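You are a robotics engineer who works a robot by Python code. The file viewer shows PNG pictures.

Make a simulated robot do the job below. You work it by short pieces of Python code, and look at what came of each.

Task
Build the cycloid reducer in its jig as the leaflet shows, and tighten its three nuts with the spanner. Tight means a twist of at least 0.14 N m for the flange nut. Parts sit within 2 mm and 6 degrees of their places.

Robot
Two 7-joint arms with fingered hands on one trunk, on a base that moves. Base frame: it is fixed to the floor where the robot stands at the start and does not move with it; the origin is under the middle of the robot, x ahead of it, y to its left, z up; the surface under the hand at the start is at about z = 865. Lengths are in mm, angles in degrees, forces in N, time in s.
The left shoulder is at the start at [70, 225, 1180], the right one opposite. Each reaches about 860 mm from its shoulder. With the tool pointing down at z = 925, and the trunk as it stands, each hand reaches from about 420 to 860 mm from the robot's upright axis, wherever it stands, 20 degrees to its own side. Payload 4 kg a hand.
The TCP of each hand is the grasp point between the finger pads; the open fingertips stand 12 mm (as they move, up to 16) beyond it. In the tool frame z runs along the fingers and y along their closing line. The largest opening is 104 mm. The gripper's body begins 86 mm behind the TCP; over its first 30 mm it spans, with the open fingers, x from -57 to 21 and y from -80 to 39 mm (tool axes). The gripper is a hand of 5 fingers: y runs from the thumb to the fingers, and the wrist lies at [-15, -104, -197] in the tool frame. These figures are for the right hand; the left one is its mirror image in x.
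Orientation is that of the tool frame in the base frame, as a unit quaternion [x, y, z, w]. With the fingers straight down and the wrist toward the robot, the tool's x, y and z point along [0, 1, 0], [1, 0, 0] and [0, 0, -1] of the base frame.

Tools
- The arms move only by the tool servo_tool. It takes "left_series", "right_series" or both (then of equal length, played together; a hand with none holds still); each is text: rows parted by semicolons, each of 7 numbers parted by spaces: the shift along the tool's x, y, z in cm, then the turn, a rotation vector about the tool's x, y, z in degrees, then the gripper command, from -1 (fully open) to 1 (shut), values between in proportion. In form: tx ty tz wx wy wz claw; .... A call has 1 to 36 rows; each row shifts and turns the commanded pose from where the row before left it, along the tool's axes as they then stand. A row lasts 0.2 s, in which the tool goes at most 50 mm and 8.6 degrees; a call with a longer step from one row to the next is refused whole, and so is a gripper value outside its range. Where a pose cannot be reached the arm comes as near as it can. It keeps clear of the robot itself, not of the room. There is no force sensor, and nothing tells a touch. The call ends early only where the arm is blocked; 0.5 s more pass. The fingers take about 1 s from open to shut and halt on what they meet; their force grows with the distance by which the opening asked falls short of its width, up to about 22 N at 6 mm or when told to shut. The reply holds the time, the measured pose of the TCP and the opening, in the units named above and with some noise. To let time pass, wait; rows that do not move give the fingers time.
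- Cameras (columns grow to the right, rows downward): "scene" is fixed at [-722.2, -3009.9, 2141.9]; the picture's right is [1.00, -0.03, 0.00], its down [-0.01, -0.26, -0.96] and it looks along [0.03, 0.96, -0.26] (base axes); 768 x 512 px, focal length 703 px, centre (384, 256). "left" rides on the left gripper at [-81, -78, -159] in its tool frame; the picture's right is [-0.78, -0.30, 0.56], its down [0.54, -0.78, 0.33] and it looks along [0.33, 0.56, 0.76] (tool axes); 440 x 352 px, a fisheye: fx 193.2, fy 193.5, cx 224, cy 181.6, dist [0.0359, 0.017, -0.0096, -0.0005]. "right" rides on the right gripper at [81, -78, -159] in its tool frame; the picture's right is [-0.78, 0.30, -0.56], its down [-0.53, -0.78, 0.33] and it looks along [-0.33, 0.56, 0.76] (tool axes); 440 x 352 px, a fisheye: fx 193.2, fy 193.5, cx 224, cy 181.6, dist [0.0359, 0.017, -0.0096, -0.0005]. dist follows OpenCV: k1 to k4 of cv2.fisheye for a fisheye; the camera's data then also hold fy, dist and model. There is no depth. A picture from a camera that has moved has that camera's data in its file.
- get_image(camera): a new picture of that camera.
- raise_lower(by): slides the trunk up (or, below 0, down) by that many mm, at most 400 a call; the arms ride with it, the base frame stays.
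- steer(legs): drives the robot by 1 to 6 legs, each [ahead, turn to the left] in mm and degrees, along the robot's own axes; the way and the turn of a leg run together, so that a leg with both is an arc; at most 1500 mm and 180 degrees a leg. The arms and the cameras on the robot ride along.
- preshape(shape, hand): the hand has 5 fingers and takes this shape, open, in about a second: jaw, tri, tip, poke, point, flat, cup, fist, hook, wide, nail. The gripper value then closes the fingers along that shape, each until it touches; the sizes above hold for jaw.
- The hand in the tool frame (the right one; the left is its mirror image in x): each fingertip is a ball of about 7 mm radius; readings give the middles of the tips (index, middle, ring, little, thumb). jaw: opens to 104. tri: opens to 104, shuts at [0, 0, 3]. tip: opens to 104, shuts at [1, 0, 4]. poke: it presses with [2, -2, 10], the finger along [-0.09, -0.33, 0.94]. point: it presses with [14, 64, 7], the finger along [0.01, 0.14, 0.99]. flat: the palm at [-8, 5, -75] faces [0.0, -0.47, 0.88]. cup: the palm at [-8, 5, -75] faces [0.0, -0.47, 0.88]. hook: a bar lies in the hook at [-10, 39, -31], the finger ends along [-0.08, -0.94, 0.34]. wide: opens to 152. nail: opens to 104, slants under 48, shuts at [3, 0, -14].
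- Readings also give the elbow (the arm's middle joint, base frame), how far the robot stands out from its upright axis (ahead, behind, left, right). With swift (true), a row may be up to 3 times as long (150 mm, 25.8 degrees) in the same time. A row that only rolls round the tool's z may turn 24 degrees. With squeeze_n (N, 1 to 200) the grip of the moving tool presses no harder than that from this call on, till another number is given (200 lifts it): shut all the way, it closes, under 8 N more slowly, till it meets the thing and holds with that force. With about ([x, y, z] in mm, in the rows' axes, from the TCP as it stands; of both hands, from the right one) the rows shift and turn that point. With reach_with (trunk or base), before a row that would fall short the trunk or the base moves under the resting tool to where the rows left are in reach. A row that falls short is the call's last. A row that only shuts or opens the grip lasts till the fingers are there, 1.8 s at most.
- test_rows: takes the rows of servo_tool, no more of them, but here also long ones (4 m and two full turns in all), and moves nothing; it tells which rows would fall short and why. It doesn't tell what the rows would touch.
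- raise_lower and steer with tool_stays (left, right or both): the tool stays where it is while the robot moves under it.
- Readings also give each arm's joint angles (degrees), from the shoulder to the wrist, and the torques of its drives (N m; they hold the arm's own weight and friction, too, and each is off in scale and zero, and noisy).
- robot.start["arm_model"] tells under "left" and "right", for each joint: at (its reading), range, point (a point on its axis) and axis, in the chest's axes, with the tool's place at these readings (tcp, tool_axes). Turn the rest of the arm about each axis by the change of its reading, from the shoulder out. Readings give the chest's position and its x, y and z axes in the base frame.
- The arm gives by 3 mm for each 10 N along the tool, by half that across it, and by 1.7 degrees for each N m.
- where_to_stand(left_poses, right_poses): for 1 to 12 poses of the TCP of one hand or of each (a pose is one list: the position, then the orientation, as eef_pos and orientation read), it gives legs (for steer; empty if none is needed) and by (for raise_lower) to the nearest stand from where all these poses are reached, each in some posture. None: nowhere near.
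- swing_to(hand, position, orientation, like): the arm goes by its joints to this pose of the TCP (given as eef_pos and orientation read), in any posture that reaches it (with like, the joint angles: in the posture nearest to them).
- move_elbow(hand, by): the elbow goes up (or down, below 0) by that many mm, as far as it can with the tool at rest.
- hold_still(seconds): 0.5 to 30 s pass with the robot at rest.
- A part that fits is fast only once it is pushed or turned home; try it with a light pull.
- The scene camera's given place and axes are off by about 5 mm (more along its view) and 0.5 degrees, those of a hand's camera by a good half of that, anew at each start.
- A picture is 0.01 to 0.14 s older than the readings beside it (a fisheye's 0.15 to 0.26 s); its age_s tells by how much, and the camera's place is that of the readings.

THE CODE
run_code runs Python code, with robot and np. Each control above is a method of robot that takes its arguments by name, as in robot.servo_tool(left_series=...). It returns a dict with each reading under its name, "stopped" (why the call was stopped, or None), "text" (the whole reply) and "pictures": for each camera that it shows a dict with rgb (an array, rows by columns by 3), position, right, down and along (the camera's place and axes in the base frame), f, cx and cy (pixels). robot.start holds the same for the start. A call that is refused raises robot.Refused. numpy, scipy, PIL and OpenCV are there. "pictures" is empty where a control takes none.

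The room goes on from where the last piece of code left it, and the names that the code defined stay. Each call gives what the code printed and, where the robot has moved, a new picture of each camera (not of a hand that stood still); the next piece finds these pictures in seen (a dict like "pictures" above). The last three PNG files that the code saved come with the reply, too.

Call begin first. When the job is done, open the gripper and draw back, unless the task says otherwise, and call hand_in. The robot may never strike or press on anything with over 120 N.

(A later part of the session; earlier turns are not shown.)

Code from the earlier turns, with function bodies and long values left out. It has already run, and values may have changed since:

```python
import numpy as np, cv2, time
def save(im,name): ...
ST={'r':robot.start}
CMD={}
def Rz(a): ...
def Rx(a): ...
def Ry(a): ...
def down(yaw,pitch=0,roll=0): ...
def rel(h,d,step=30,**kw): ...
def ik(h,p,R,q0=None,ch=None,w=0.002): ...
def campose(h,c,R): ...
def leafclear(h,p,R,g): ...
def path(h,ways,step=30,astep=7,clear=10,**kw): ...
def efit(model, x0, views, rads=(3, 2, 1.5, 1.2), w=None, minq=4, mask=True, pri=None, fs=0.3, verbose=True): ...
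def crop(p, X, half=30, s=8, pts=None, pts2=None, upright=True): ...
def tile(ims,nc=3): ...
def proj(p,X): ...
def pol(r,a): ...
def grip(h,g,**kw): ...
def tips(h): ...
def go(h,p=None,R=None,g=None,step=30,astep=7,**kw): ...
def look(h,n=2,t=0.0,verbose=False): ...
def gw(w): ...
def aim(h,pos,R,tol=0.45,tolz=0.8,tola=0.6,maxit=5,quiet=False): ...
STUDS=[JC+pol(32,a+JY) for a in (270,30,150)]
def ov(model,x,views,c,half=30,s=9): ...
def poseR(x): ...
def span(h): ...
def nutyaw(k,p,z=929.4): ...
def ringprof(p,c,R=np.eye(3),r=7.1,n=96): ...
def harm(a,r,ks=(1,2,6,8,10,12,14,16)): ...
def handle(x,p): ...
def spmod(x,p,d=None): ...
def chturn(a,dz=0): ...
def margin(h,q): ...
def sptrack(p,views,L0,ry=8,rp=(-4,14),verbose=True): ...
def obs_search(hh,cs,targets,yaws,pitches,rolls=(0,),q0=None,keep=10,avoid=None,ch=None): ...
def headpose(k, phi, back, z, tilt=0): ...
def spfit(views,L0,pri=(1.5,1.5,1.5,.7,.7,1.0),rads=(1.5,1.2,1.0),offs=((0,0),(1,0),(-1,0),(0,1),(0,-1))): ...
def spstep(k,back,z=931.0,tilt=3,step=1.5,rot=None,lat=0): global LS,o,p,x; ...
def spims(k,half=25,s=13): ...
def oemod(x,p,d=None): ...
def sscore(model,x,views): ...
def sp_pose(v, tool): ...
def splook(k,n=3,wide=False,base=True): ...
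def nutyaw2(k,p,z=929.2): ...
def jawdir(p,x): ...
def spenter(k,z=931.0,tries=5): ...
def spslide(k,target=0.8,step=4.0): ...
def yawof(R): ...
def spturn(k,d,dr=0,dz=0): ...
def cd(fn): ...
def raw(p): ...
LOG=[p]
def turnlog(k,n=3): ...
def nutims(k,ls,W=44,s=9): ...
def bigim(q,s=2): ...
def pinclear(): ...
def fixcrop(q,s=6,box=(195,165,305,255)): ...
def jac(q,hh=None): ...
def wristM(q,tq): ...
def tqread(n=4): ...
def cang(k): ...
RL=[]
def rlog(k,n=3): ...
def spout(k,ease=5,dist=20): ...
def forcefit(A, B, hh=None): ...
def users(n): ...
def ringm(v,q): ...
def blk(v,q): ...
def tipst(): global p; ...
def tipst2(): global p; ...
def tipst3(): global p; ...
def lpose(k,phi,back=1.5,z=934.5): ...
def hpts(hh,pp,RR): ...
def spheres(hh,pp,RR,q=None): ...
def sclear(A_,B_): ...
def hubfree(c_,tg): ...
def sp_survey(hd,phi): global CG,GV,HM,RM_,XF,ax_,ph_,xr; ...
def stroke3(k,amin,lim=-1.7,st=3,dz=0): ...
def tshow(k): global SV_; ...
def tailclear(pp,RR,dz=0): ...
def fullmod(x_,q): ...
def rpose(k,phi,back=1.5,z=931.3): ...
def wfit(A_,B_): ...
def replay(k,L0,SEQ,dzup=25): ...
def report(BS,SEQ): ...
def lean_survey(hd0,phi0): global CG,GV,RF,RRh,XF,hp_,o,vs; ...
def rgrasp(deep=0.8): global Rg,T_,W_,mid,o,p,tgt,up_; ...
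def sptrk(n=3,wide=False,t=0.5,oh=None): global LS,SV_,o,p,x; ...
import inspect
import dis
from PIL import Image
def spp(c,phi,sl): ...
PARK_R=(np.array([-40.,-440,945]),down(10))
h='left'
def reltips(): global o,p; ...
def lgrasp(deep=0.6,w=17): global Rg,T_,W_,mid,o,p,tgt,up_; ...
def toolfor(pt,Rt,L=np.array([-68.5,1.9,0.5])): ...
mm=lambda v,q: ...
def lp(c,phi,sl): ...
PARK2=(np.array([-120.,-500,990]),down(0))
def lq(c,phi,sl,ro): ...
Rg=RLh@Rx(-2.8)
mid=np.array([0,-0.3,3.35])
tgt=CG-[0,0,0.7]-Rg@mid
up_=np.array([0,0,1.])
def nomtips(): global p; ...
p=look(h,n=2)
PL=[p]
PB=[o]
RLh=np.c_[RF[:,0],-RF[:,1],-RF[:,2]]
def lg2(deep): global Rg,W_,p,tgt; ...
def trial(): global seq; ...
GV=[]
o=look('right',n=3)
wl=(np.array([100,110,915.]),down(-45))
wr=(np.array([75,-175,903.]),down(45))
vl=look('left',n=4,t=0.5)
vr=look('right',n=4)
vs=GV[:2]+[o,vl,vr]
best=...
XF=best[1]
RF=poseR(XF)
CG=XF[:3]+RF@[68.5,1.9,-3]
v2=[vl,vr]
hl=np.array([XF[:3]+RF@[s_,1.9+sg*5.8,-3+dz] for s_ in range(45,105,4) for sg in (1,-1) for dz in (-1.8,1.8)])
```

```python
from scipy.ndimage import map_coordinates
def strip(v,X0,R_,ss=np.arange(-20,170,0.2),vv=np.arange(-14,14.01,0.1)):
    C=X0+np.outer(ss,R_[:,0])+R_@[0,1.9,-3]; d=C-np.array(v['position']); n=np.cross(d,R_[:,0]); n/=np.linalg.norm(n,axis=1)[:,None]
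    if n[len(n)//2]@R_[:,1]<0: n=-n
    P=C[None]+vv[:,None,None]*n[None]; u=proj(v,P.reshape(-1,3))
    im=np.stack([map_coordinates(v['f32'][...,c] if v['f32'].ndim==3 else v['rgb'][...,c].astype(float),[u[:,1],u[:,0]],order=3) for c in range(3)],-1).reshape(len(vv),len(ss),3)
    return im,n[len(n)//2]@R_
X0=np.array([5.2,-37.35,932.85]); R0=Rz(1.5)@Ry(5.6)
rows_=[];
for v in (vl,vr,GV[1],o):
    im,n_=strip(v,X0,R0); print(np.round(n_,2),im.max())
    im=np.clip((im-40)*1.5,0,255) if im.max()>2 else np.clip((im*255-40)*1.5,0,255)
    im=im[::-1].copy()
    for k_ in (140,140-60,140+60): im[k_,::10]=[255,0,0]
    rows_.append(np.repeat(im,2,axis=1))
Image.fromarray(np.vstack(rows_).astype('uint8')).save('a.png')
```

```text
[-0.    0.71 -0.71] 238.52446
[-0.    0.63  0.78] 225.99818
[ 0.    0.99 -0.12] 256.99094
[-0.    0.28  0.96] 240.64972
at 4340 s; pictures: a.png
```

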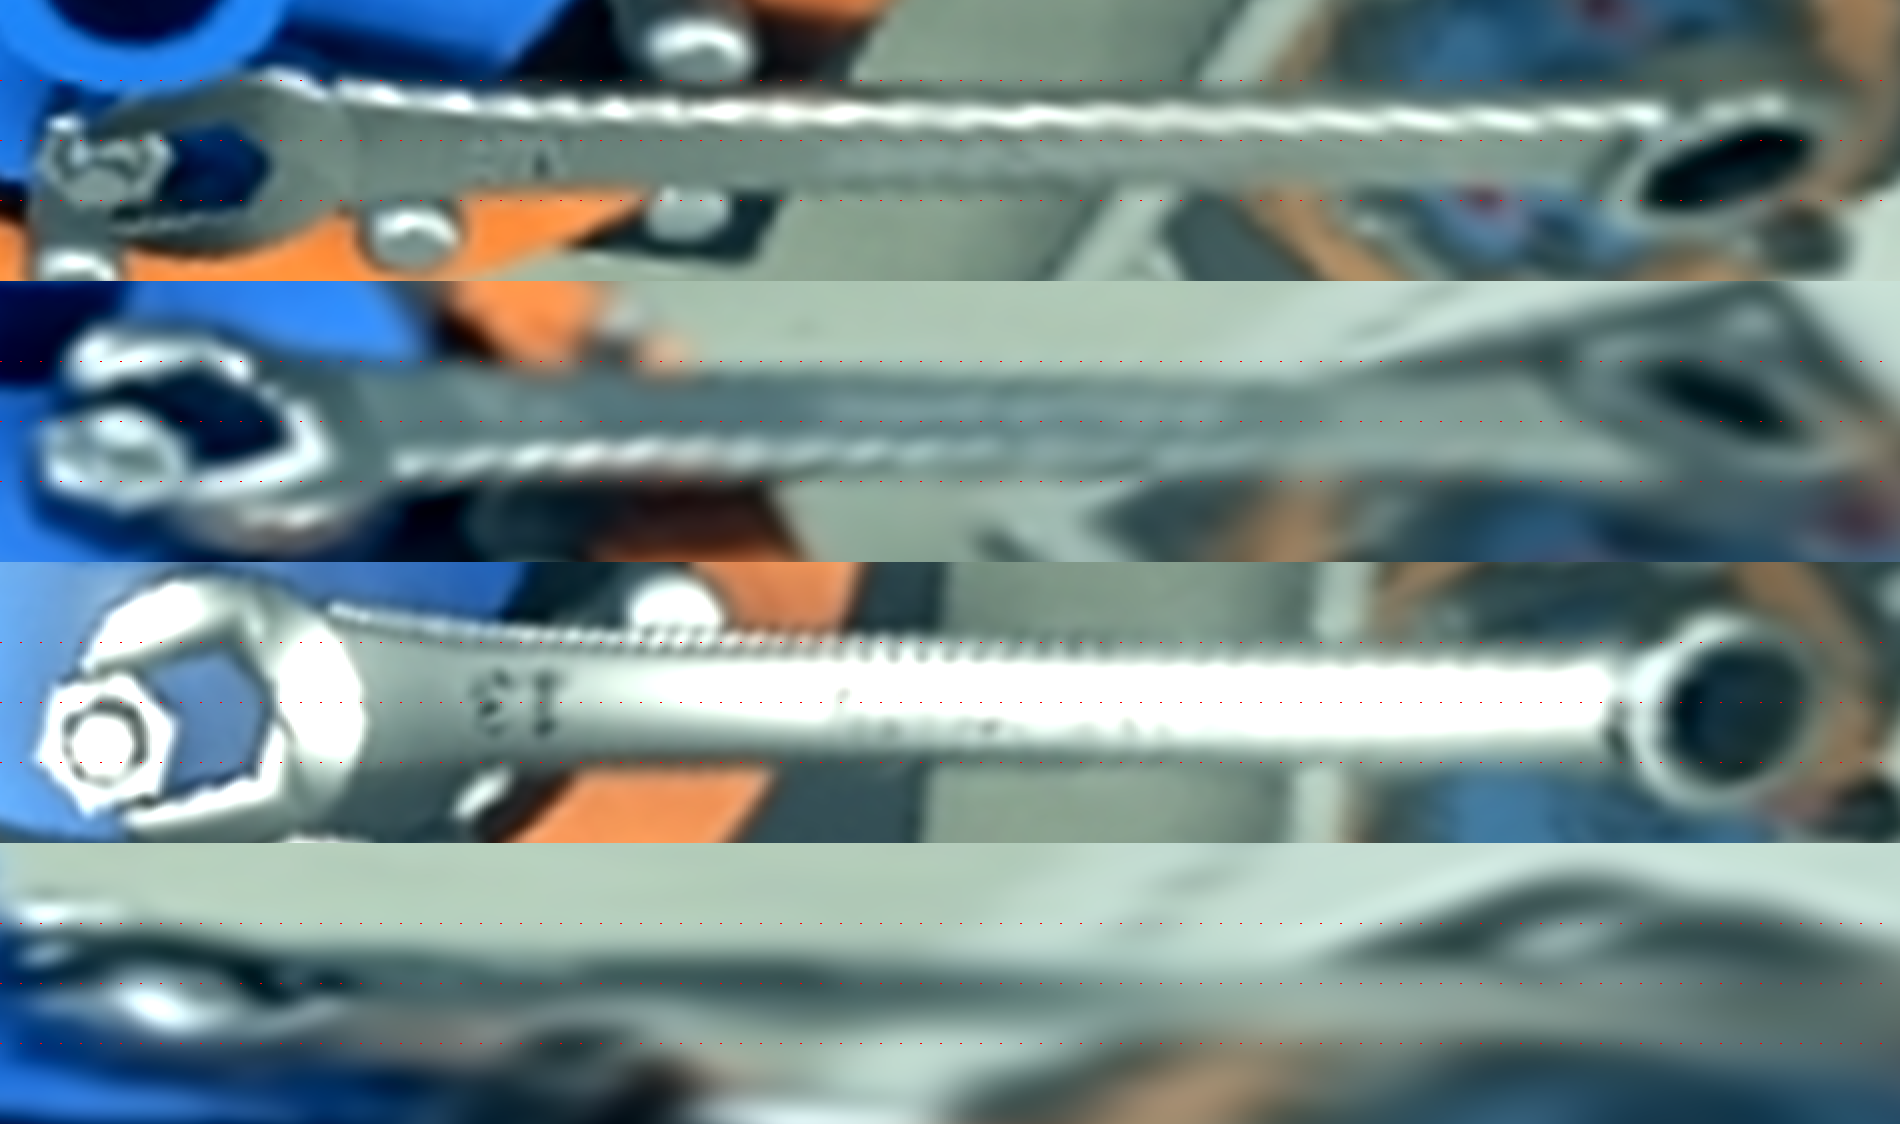

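```python
Xb=np.array([-47.0,-259.1,882.7]); Rb=Rz(-5.3)@Ry(0.2); print(Xb+Rb@[68.5,1.9,-3])
rows_=[]
for v in PL[1:]+PB[1:]:
    im,n_=strip(v,Xb,Rb); print(np.round(n_,2))
    im=np.clip((im-40)*2.0,0,255); im=im[::-1].copy()
    for k_ in (140,140-60,140+60): im[k_,::10]=[255,0,0]
    rows_.append(np.repeat(im,2,axis=1))
Image.fromarray(np.vstack(rows_).astype('uint8')).save('a.png')
```

```text
[  21.372 -263.535  879.461]
[-0.    0.89 -0.45]
[-0.    0.87 -0.48]
[-0.   0.8  0.6]
[0.   0.88 0.47]
at 4340 s; pictures: a.png
```

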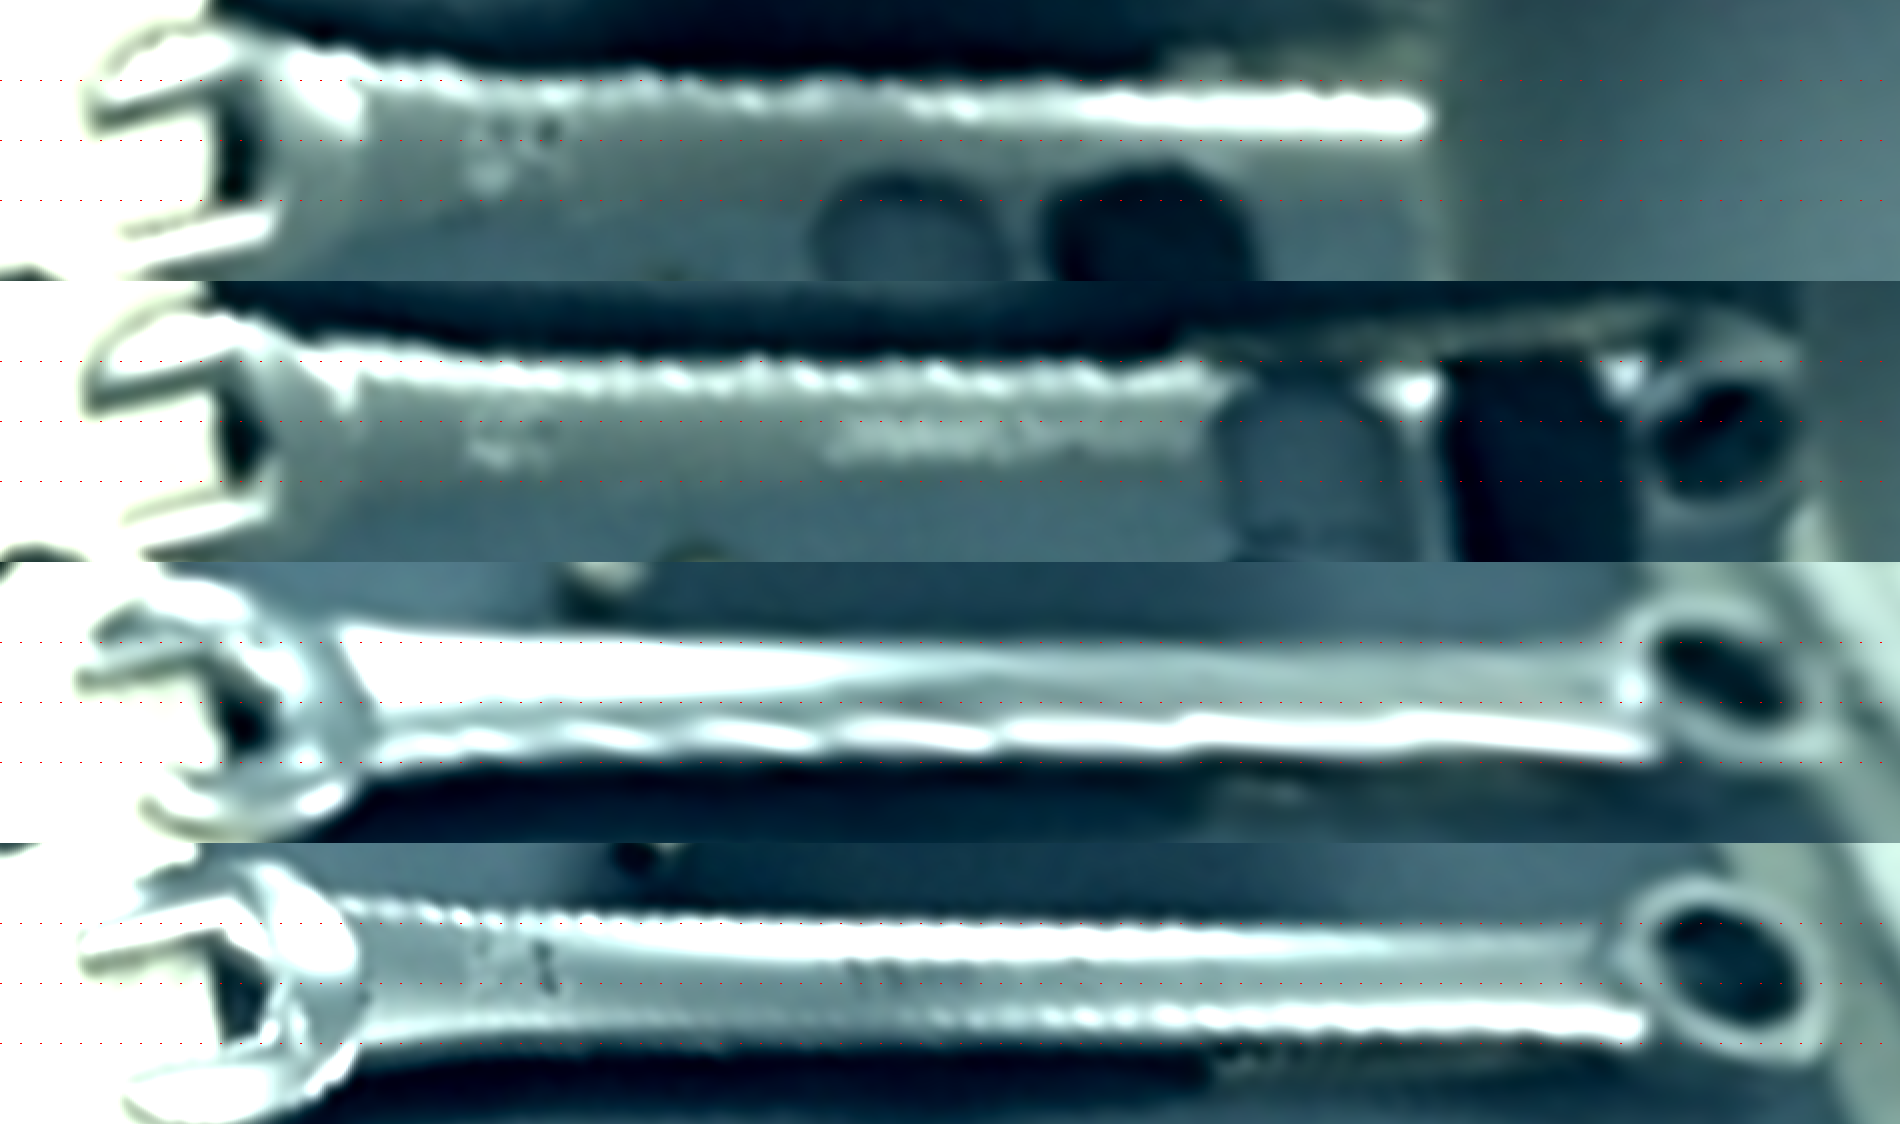

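```python
path('right',[(np.array([20,-260,950.]),down(25)),(np.array([-60,-420,980.]),down(5)),PARK2],step=30)
h='left'
RF=Rz(1.5)@Ry(5.6)@Rx(2); HD0=np.array([5.2,-37.35,932.85]); CG=HD0+(Rz(1.5)@Ry(5.6))@[76.5,1.83,-3.45]; print(CG)
RLh=np.c_[RF[:,0],-RF[:,1],-RF[:,2]]
Rg=RLh@Rx(-2.2); mid=np.array([0,-0.3,3.35]); tgt=CG+[0,0,0.15]-Rg@mid; up_=np.array([0,0,1.])
grip(h,gw(17),squeeze_n=5.5)
path(h,[(np.array([100,100,975.]),None),(tgt+[0,0,50],Rg),(tgt+up_*20,Rg,None,8)],step=20,astep=6)
aim(h,tgt+up_*20,Rg,tol=0.7,tolz=0.8,tola=0.5,maxit=4)
p=look(h,n=2,t=0.5); CMD[h]=p['tool']; go(h,tgt+up_*4,Rg,step=3)
W_=nomtips()
save(tile([crop(p,CG,45,7,pts=np.array([CG+RF@[s_,sg*6.3,0] for s_ in range(-40,40,4) for sg in (1,-1)]))],1),'a.png')
```

```text
Traceback (most recent call last):
  File "code337", line 1, in <module>
    path('right',[(np.array([20,-260,950.]),down(25)),(np.array([-60,-420,980.]),down(5)),PARK2],step=30)
    ~~~~^^^^^^^^^^^^^^^^^^^^^^^^^^^^^^^^^^^^^^^^^^^^^^^^^^^^^^^^^^^^^^^^^^^^^^^^^^^^^^^^^^^^^^^^^^^^^^^^^
  File "code17", line 13, in path
    if c<clear: raise RuntimeError('leaflet clearance %.0f at %s'%(c,pp))
                ^^^^^^^^^^^^^^^^^^^^^^^^^^^^^^^^^^^^^^^^^^^^^^^^^^^^^^^^^
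RuntimeError: leaflet clearance 5 at [  30.577 -243.654  940.962]
at 4340 s; pictures: none, as the robot has not moved
```

```python
import types
mine={'W','strip','X0','R0','Rb','Xb','seq','TN','G0','hl','wl','wr','BR','Lc','Lh','PB','PL','lp','lq','ps','pl','pr','A_','ways','P0_','R0_','Pm_','Rm_','Rrel','spp','s_','best','xx','vs','Rl','w1','w2','RLh','a_','b_','mm','out','out2','x1','x2','c_','a_t','R_t','Rs','hd','ims','Rrel_','w','qq','e','ok','cl','cgw','Rr_','phi_','im0','Rg','mid','tgt','up_','W_','e_','p0_','Wd','im','i','g1','rows','pt_','Rt_','RR_','b','l','vl','vr','v2','v','rows_','n_','k_','fn','dx','dy','dz','dph','ro','sl','ph','pit','yw','t_','cpos','pp_','yc','Rw','phi','back','z_','tl','trial','lg2','nomtips','toolfor','PARK_R','PARK2','lgrasp','dis','time','Image','inspect','map_coordinates','GV'}
def gl(co):
    s={i.argval for i in dis.get_instructions(co) if i.opname=='LOAD_GLOBAL'}
    for c in co.co_consts:
        if isinstance(c,types.CodeType): s|=gl(c)
    return s
for k_,f_ in list(globals().items()):
    if isinstance(f_,types.FunctionType) and f_.__globals__ is globals():
        u_=gl(f_.__code__)&mine
        if u_-{'Image'}: print(k_,u_)
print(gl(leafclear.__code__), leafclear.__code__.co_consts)
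```

```text
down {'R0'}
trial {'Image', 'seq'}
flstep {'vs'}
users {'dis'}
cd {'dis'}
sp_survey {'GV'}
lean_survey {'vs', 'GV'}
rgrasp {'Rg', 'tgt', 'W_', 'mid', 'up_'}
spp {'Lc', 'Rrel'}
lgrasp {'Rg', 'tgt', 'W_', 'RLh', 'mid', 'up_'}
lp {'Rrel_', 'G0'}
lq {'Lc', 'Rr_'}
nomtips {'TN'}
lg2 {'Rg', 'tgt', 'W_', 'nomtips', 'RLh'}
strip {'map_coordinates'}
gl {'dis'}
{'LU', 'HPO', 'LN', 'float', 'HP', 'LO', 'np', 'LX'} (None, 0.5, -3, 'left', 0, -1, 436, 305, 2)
at 4340 s; pictures: none, as the robot has not moved
```

```python
R0=np.array([[0,1,0],[1,0,0],[0,0,-1.]])
assert np.allclose(down(0),PARK2[1]) and np.allclose(down(10),PARK_R[1]) and np.allclose(down(45),wr[1])
path('right',[(np.array([20,-260,950.]),down(25)),(np.array([-60,-420,980.]),down(5)),PARK2],step=30)
h='left'
RF=Rz(1.5)@Ry(5.6)@Rx(2); HD0=np.array([5.2,-37.35,932.85]); CG=HD0+(Rz(1.5)@Ry(5.6))@[76.5,1.83,-3.45]; print(CG)
RLh=np.c_[RF[:,0],-RF[:,1],-RF[:,2]]
Rg=RLh@Rx(-2.2); mid=np.array([0,-0.3,3.35]); tgt=CG+[0,0,0.15]-Rg@mid; up_=np.array([0,0,1.])
grip(h,gw(17),squeeze_n=5.5)
path(h,[(np.array([100,100,975.]),None),(tgt+[0,0,50],Rg),(tgt+up_*20,Rg,None,8)],step=20,astep=6)
aim(h,tgt+up_*20,Rg,tol=0.7,tolz=0.8,tola=0.5,maxit=4)
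p=look(h,n=2,t=0.5); CMD[h]=p['tool']; go(h,tgt+up_*4,Rg,step=3)
W_=nomtips()
save(tile([crop(p,CG,45,7,pts=np.array([CG+RF@[s_,sg*6.3,0] for s_ in range(-40,40,4) for sg in (1,-1)]))],1),'a.png')
```

```text
[ 80.924 -33.536 921.951]
aim left 3 [ 0.24  0.01 -0.46] [-0.01 -0.1   0.14]
closed tips would be [[-8.54, -13.46, 3.92], [8.86, -13.67, 3.7], [0.21, 10.92, 4.15]]
at 4361 s; pictures: scene, right, left, a.png
```

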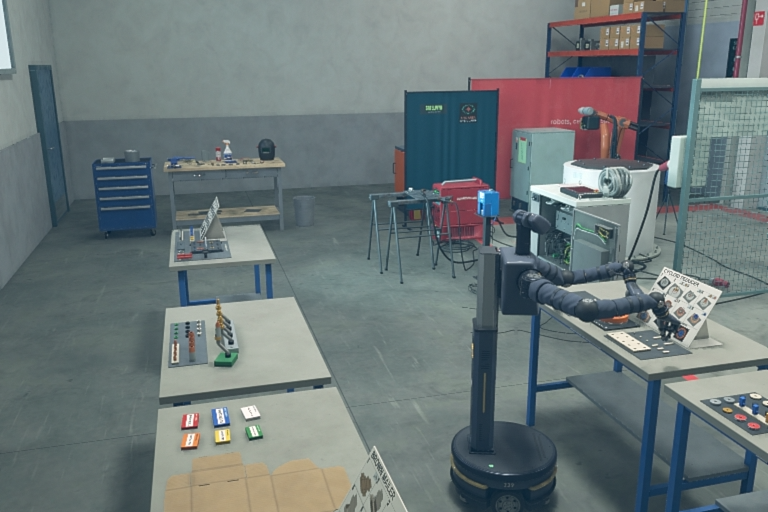

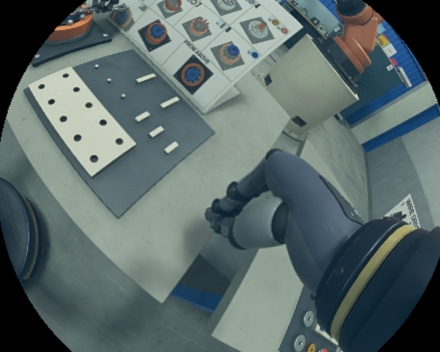

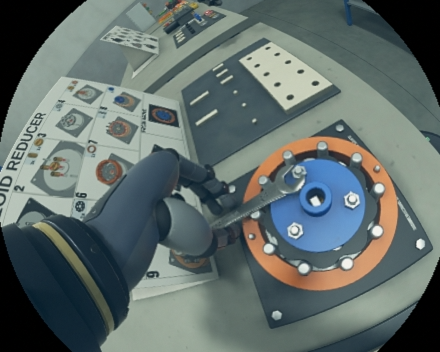

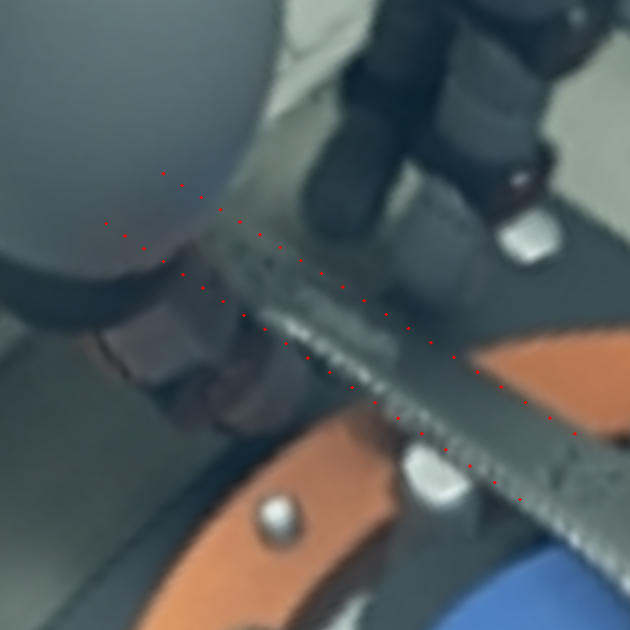

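```python
for i in range(8):
    e_=np.array([W_[:,0].mean(),(W_[:2,1].mean()+W_[2,1])/2,(W_[:2,2].mean()+W_[2,2])/2-0.15])
    if abs(e_[2])<0.17 and abs(e_[1])<0.6 and abs(e_[0])<1.0: break
    rel(h,-RF@e_*(1 if i==0 else 0.7),step=1.5); W_=nomtips()
print(tips(h)[[0,1,4]].tolist())
a_t,R_t=p['tool']; Lhd=R_t.T@(HD0-a_t); Rsp=R_t.T@(Rz(1.5)@Ry(5.6)@Rx(1)); print(np.round(Lhd,1))
def hq(back,z,tilt,phi=1.0):
    pt,Rt=headpose(0,phi,back,z,tilt); R_=Rt@Rsp.T; return (pt-R_@Lhd,R_)
for a in ((9.6,932.6,-4),(8.5,931.5,0),(1.2,930.8,2),(1.2,930.8,2,-28)):
    w_=hq(*a); print(a,np.round(w_[0],1),round(ik('left',*w_)[1],2))
print(np.round(a_t,1),np.round(CMD[h][0],1))
HOME=lambda z: (np.array([69.5,-305,z]),down(-2)@Rx(-2.5))
print([round(ik('left',*HOME(z))[1],2) for z in (880,900,940)],round(sclear(spheres('left',*HOME(880)),spheres('right',*CMD['right']))),np.round(HOME(880)[1],3))
save(tile([crop(p,CG,45,7,pts=np.array([CG+RF@[s_,sg*6.3,0] for s_ in range(-40,40,4) for sg in (1,-1)]))],1),'a.png')
```

```text
closed tips would be [[-8.56, -11.04, 0.35], [8.84, -11.25, 0.13], [0.18, 13.34, 0.55]]
closed tips would be [[-10.12, -12.36, 0.45], [7.28, -12.59, 0.29], [-1.35, 12.01, 0.74]]
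closed tips would be [[-8.55, -11.91, 0.52], [8.85, -12.14, 0.36], [0.23, 12.45, 0.82]]
closed tips would be [[-8.26, -11.64, 1.09], [9.14, -11.87, 0.88], [0.5, 12.73, 1.31]]
closed tips would be [[-8.31, -12.26, 0.13], [9.09, -12.5, -0.03], [0.47, 12.1, 0.43]]
[[-8.9, 14.6, 3.9], [9.1, 16.2, 3.8], [0.0, -15.7, 3.5]]
[-76.9   2.    0. ]
(9.6, 932.6, -4) [ 81.5 -34.7 927.3] 0.0
(8.5, 931.5, 0) [ 80.7 -35.  931.6] 0.0
(1.2, 930.8, 2) [ 73.6 -37.  933.6] 0.0
(1.2, 930.8, 2, -28) [ 65.3 -75.1 933.6] 0.0
[ 81.7 -33.9 925.5] [ 81.  -33.4 924.1]
[0.01, 0.01, 0.0] 89 [[ 0.035  0.998  0.044]
 [ 0.999 -0.035 -0.002]
 [ 0.     0.044 -0.999]]
at 4373 s; pictures: scene, left, a.png
```

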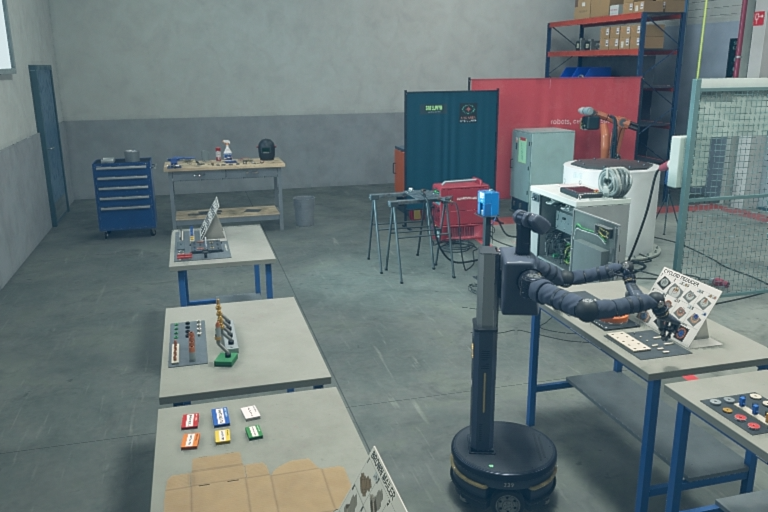

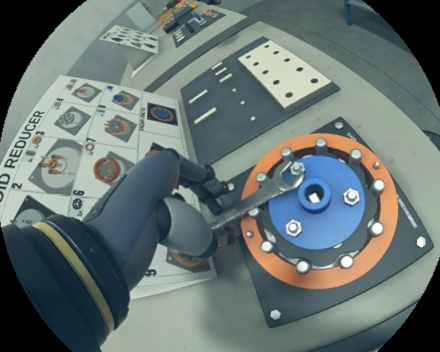

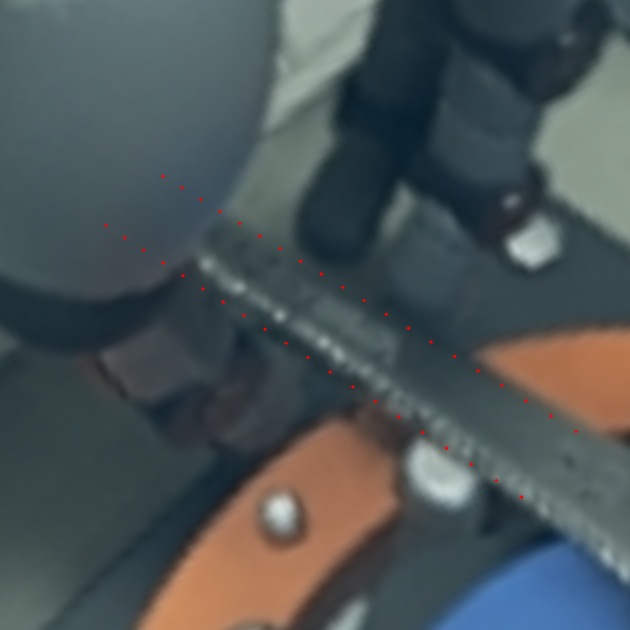

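```python
CMD[h]=(0.5*(CMD[h][0]+a_t),R_t); SH=[]; RL0=len(RL)
def snap(): SH.append(robot.get_image(camera='left')['pictures']['left'])
def qturn(d):
    c,Rc=CMD[h]; S=np.r_[STUDS[0],0]; n=int(np.ceil(abs(d)/1.8))
    path(h,[(S+Rz(d*i/n)@(c-S),Rz(d*i/n)@Rc) for i in range(1,n+1)],step=4,astep=2.5)
okk=lambda: min(tips(h)[0,1],tips(h)[1,1])-tips(h)[4,1]>21.5
snap(); grip(h,1,squeeze_n=5.5); print('span',span(h),tips(h)[[0,1,4]].tolist())
stage='closed'
if okk():
    path(h,[(*hq(9.6,932.6,-4),None,1.5),(*hq(8.5,931.5,0),None,2),(*hq(1.2,930.8,2),None,2)],astep=1.5); stage='in'
    rlog(0,2); snap()
    for d in (-8,-7,-7,-6):
        if not okk(): break
        qturn(d); M_=rlog(0,2); snap(); stage='turned'
        if M_[0]<-1.8: break
    if okk():
        qturn(7.5); stage='eased'; snap()
    if okk():
        u_=np.r_[pol(1,cang(0)-1.4+14.5),0]; c_=CMD[h][0]
        path(h,[(c_+u_*15+[0,0,2],None,None,3),(c_+u_*15+[0,0,24],None,None,8)]); stage='out'; snap()
    if okk():
        path(h,[(np.array([72,-170,952.]),down(-70)@Rx(-2.5),None,16),(np.array([69.5,-280,928.]),down(-12)@Rx(-2.5),None,16),(*HOME(915),None,12)],astep=7); stage='over home'; snap()
print(stage,span(h),tips(h)[[0,1,4]].tolist())
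ims=[Image.fromarray(v['rgb'].astype('uint8')).crop((215,135,335,235)).resize((600,500),Image.BICUBIC) for v in SH]
Wd=Image.new('RGB',(1800,1500))
for i,im in enumerate(ims): Wd.paste(im,(600*(i%3),500*(i//3)))
Wd.save('a.png')
```

```text
span 24.299999999999997 [[-8.9, 12.2, 4.2], [8.0, 12.1, 4.4], [0.0, -12.1, 2.2]]
ang 2.3 M [-0.96  0.16 -0.07] tq [18.32  5.21  2.84  4.39  0.56  0.78 -0.04] tips y [ 12.2  12.1 -12.1]
ang -5.7 M [-1.49  0.29 -0.21] tq [18.78  2.65  2.46  4.94  1.01  1.15 -0.  ] tips y [ 11.7   9.5 -14.2]
ang -12.7 M [-1.41 -0.07 -0.01] tq [18.68  1.48  2.03  5.38  1.26  0.64  0.05] tips y [ 10.8  11.  -14.2]
ang -19.7 M [-1.52  0.12 -0.11] tq [19.4   1.25  2.08  5.45  1.35  0.71  0.02] tips y [ 10.8  10.1 -14.2]
ang -25.7 M [-1.5   0.19 -0.16] tq [19.54  0.62  2.    5.28  1.37  0.64  0.01] tips y [ 10.8  10.8 -14.2]
over home 8.7 [[-8.6, 5.0, 4.2], [8.0, 4.2, 4.2], [-0.3, -3.7, 1.5]]
at 4400 s; pictures: scene, left, a.png
```

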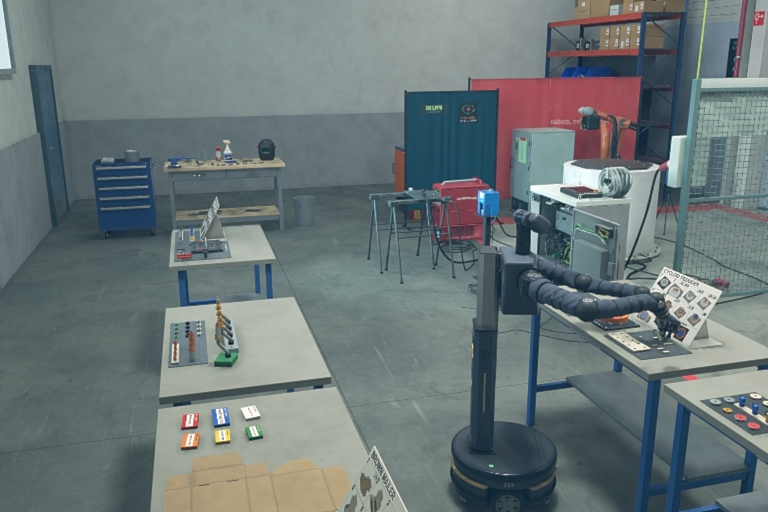

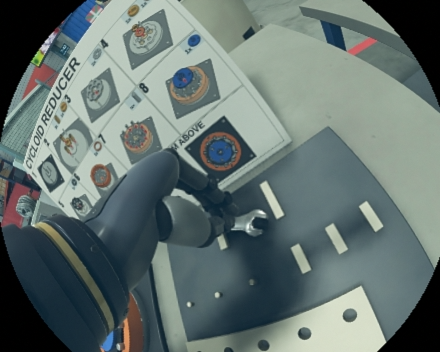

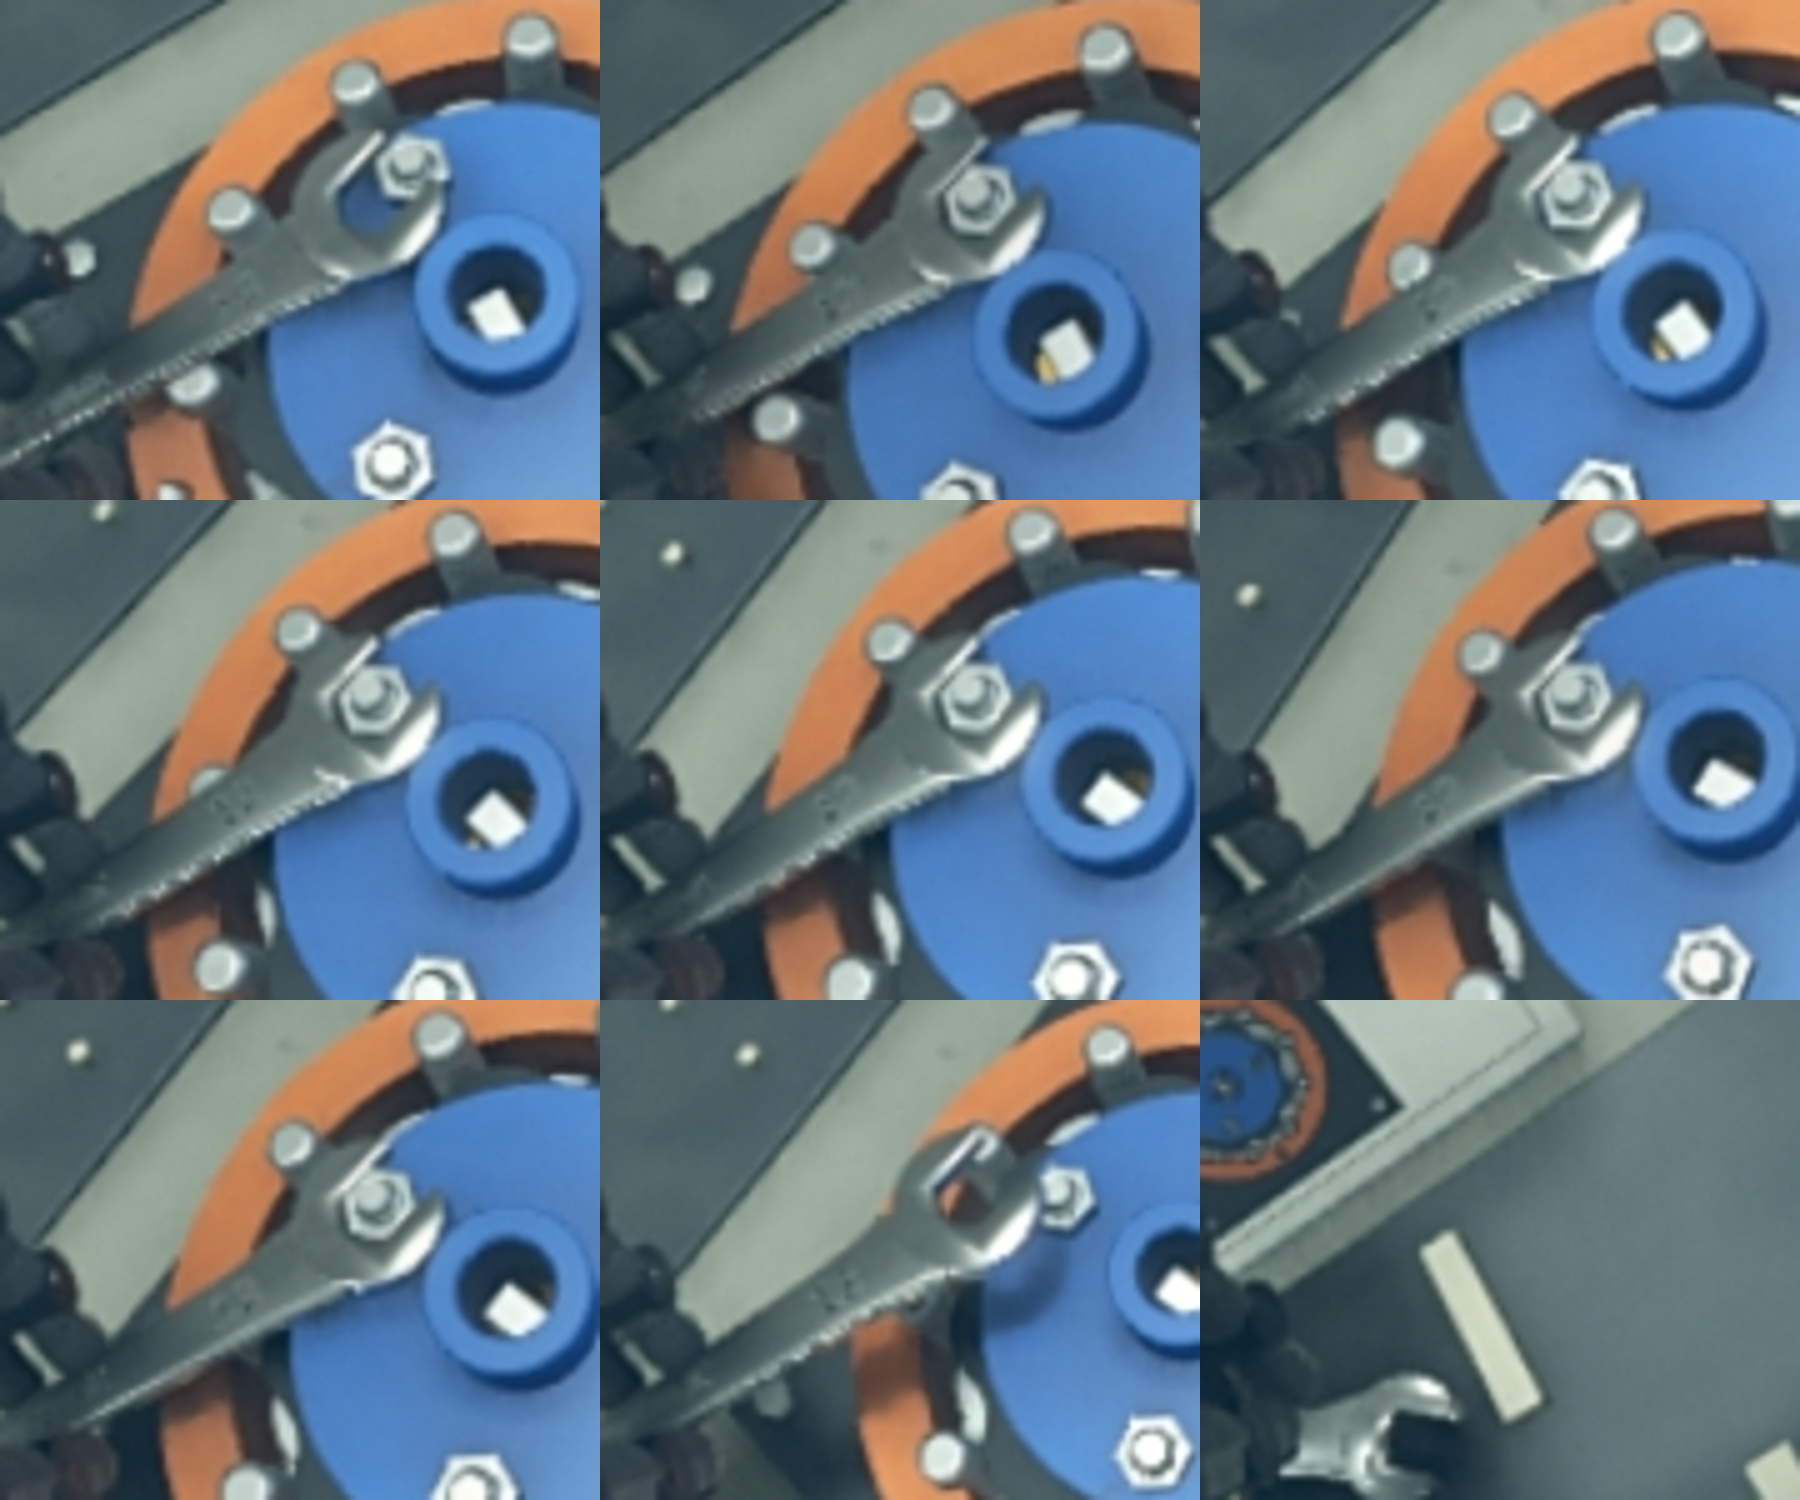

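```python
print(np.round(CMD[h][0],1))
GV=[]
path(h,[(CMD[h][0]+[0,0,30],None)],step=15)
for cpos,yw in (([-10,-270,1115],-20),([-20,-210,1115],-60)):
    pp_,RR_=campose('left',cpos,down(yw)); print(np.round(pp_),round(leafclear('left',pp_,RR_,1)),round(sclear(spheres('left',pp_,RR_),spheres('right',*CMD['right']))),round(ik('left',pp_,RR_)[1],1))
    path('left',[(pp_,RR_)],step=20); GV.append(look('left',n=3,t=0.5))
o=look('right',n=3)
save(tile([crop(v,np.array([70,-270,872.]),120,2.6) for v in GV+[o]],3),'a.png')
```

```text
[  69.5 -305.   915. ]
[  91. -221.  956.] 49 178 0.0
Traceback (most recent call last):
  File "code342", line 6, in <module>
    path('left',[(pp_,RR_)],step=20); GV.append(look('left',n=3,t=0.5))
                                                ~~~~^^^^^^^^^^^^^^^^^^
TypeError: snap() got an unexpected keyword argument 'n'
at 4405 s; pictures: scene, left
```

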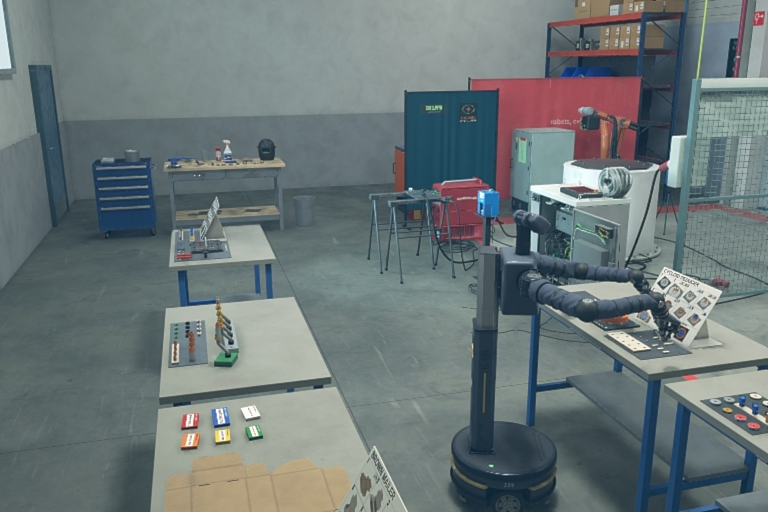

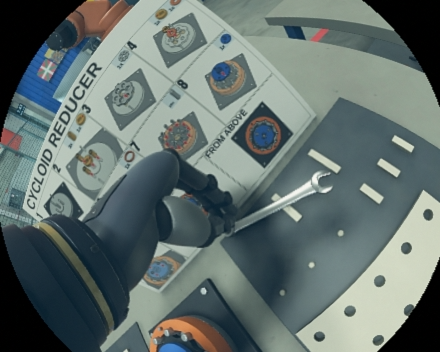

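```python
import gc, linecache
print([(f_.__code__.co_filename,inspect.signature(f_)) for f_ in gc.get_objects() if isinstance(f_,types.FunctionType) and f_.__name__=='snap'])
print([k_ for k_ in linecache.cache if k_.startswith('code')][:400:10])
dis.dis(look)
mine2={'okk','qturn','stage','SH','HOME','hq','gl','mine','HD0','Lhd','Rsp','snap','RL0'}
for k_,f_ in list(globals().items()):
    if isinstance(f_,types.FunctionType) and f_.__globals__ is globals():
        u_=gl(f_.__code__)&mine2
        if u_: print(k_,u_)
```

```text
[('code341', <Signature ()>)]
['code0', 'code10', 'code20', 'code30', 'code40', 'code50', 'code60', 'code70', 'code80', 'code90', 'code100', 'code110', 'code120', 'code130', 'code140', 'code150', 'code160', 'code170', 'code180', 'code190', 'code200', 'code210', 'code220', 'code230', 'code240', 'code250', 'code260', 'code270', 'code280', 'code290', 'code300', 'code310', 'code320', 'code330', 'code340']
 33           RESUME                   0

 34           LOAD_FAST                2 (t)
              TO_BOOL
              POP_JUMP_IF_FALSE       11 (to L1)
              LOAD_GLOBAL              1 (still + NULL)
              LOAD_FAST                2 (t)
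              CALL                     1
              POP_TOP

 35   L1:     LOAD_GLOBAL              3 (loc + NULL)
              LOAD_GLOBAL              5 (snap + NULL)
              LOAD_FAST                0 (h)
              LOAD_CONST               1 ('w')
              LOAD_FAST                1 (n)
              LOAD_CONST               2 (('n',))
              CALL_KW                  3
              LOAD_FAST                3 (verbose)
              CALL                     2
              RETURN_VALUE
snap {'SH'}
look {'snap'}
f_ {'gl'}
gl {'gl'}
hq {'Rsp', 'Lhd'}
at 4405 s; pictures: none, as the robot has not moved
```

```python
import ast
defs=[]
for k_,e_ in list(linecache.cache.items()):
    if k_.startswith('code') and len(e_)==4:
        src=''.join(l_ if l_.endswith('\n') else l_+'\n' for l_ in e_[2])
        if 'def snap' in src:
            try:
                for nd in ast.parse(src).body:
                    if isinstance(nd,ast.FunctionDef) and nd.name=='snap': defs.append((k_,ast.get_source_segment(src,nd)))
            except SyntaxError as e: print(k_,e)
for d_ in defs: print(d_[0]); print(d_[1])
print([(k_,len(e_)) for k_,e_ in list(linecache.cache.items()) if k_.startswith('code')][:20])
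```

```text
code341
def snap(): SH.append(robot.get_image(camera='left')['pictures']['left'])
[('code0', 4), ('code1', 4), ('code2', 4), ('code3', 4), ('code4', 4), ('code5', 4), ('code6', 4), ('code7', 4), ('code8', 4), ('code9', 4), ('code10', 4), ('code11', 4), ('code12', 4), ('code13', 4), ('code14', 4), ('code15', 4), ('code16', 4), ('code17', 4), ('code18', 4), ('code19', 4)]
at 4405 s; pictures: none, as the robot has not moved
```

```python
def desc(v):
    if isinstance(v,np.ndarray): return ('arr',v.shape,str(v.dtype))
    if isinstance(v,dict): return ('dict',list(v.keys())[:40])
    if isinstance(v,(list,tuple)): return (type(v).__name__,len(v),[desc(t) for t in v[:4]])
    return repr(v)[:60]
for k_,v_ in p.items(): print(k_,desc(v_))
print(len(LOG),p['id'],LOG[-1] is p, np.abs(p['rgb']-p['f32']).max())
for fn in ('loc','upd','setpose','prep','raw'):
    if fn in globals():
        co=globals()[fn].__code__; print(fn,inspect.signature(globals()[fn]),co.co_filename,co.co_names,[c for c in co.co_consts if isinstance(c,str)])
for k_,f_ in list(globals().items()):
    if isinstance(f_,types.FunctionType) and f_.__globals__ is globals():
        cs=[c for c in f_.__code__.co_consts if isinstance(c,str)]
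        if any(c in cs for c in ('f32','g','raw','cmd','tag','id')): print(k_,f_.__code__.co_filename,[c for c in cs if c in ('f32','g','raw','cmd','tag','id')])
```

```text
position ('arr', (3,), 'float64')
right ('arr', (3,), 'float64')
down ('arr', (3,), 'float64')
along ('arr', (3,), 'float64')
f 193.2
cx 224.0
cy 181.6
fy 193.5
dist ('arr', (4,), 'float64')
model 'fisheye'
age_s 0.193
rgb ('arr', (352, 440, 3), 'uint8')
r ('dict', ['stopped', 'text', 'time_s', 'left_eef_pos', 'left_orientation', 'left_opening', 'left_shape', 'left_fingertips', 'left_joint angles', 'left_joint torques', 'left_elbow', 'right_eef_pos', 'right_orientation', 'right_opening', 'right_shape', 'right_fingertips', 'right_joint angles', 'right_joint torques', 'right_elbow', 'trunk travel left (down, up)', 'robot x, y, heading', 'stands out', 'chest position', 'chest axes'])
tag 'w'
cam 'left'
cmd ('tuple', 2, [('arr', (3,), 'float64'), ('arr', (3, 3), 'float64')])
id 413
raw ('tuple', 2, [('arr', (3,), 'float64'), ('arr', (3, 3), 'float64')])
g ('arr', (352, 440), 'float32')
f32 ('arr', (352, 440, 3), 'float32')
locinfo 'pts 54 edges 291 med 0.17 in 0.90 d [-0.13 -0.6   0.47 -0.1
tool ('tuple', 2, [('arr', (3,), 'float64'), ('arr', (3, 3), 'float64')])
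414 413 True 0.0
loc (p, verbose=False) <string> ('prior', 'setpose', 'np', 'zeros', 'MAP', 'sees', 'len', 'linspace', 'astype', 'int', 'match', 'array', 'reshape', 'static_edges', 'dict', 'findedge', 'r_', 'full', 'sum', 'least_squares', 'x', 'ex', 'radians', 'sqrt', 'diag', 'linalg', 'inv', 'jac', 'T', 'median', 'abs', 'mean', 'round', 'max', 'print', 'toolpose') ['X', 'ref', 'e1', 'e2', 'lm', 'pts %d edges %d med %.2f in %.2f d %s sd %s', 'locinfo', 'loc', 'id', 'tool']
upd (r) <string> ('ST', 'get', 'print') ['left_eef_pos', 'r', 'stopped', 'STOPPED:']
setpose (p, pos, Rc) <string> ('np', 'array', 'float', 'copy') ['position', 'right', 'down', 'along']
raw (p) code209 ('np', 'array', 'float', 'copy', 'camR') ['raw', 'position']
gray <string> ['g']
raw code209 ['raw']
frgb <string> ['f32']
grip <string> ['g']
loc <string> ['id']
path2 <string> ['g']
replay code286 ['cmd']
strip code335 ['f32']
at 4405 s; pictures: none, as the robot has not moved
```

```python
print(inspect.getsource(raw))
def snap(cam,tag='',n=1):
    L_=[robot.get_image(camera=cam)['pictures'][cam] for _ in range(n)]
    q=dict(L_[-1]); q['rgb']=np.clip(np.round(np.mean([v['rgb'].astype(float) for v in L_],0)),0,255).astype('uint8')
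    for k in ('position','right','down','along'): q[k]=np.mean([np.array(v[k],float) for v in L_],0)
    U,_,Vt=np.linalg.svd(np.array([q['right'],q['down'],q['along']])); q['right'],q['down'],q['along']=U@Vt
    if 'dist' in q: q['dist']=np.array(q['dist'],float)
    q['r']={k:v for k,v in ST['r'].items() if k!='pictures'}; q['tag']=tag; q['cam']=cam; q['cmd']=CMD.get(cam); q['id']=len(LOG); LOG.append(q); return q
GV=[look('left',n=3,t=0.5,verbose=True)]; print(np.round(GV[0]['tool'][0],1),np.round(CMD['left'][0],1))
o=look('right',n=3,verbose=True); print(np.round(o['tool'][0],1),np.round(CMD['right'][0],1))
save(tile([crop(v,np.array([70,-260,872.]),120,3.2) for v in GV+[o]],2),'a.png')
```

```text
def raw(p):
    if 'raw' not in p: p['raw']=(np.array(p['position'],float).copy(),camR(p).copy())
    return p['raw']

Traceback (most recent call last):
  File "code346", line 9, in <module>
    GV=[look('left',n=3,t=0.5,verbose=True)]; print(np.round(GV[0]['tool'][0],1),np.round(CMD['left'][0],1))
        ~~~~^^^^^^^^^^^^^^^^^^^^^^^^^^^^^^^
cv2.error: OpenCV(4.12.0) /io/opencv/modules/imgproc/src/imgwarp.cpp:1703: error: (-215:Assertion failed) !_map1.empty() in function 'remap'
at 4408 s; pictures: scene
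```

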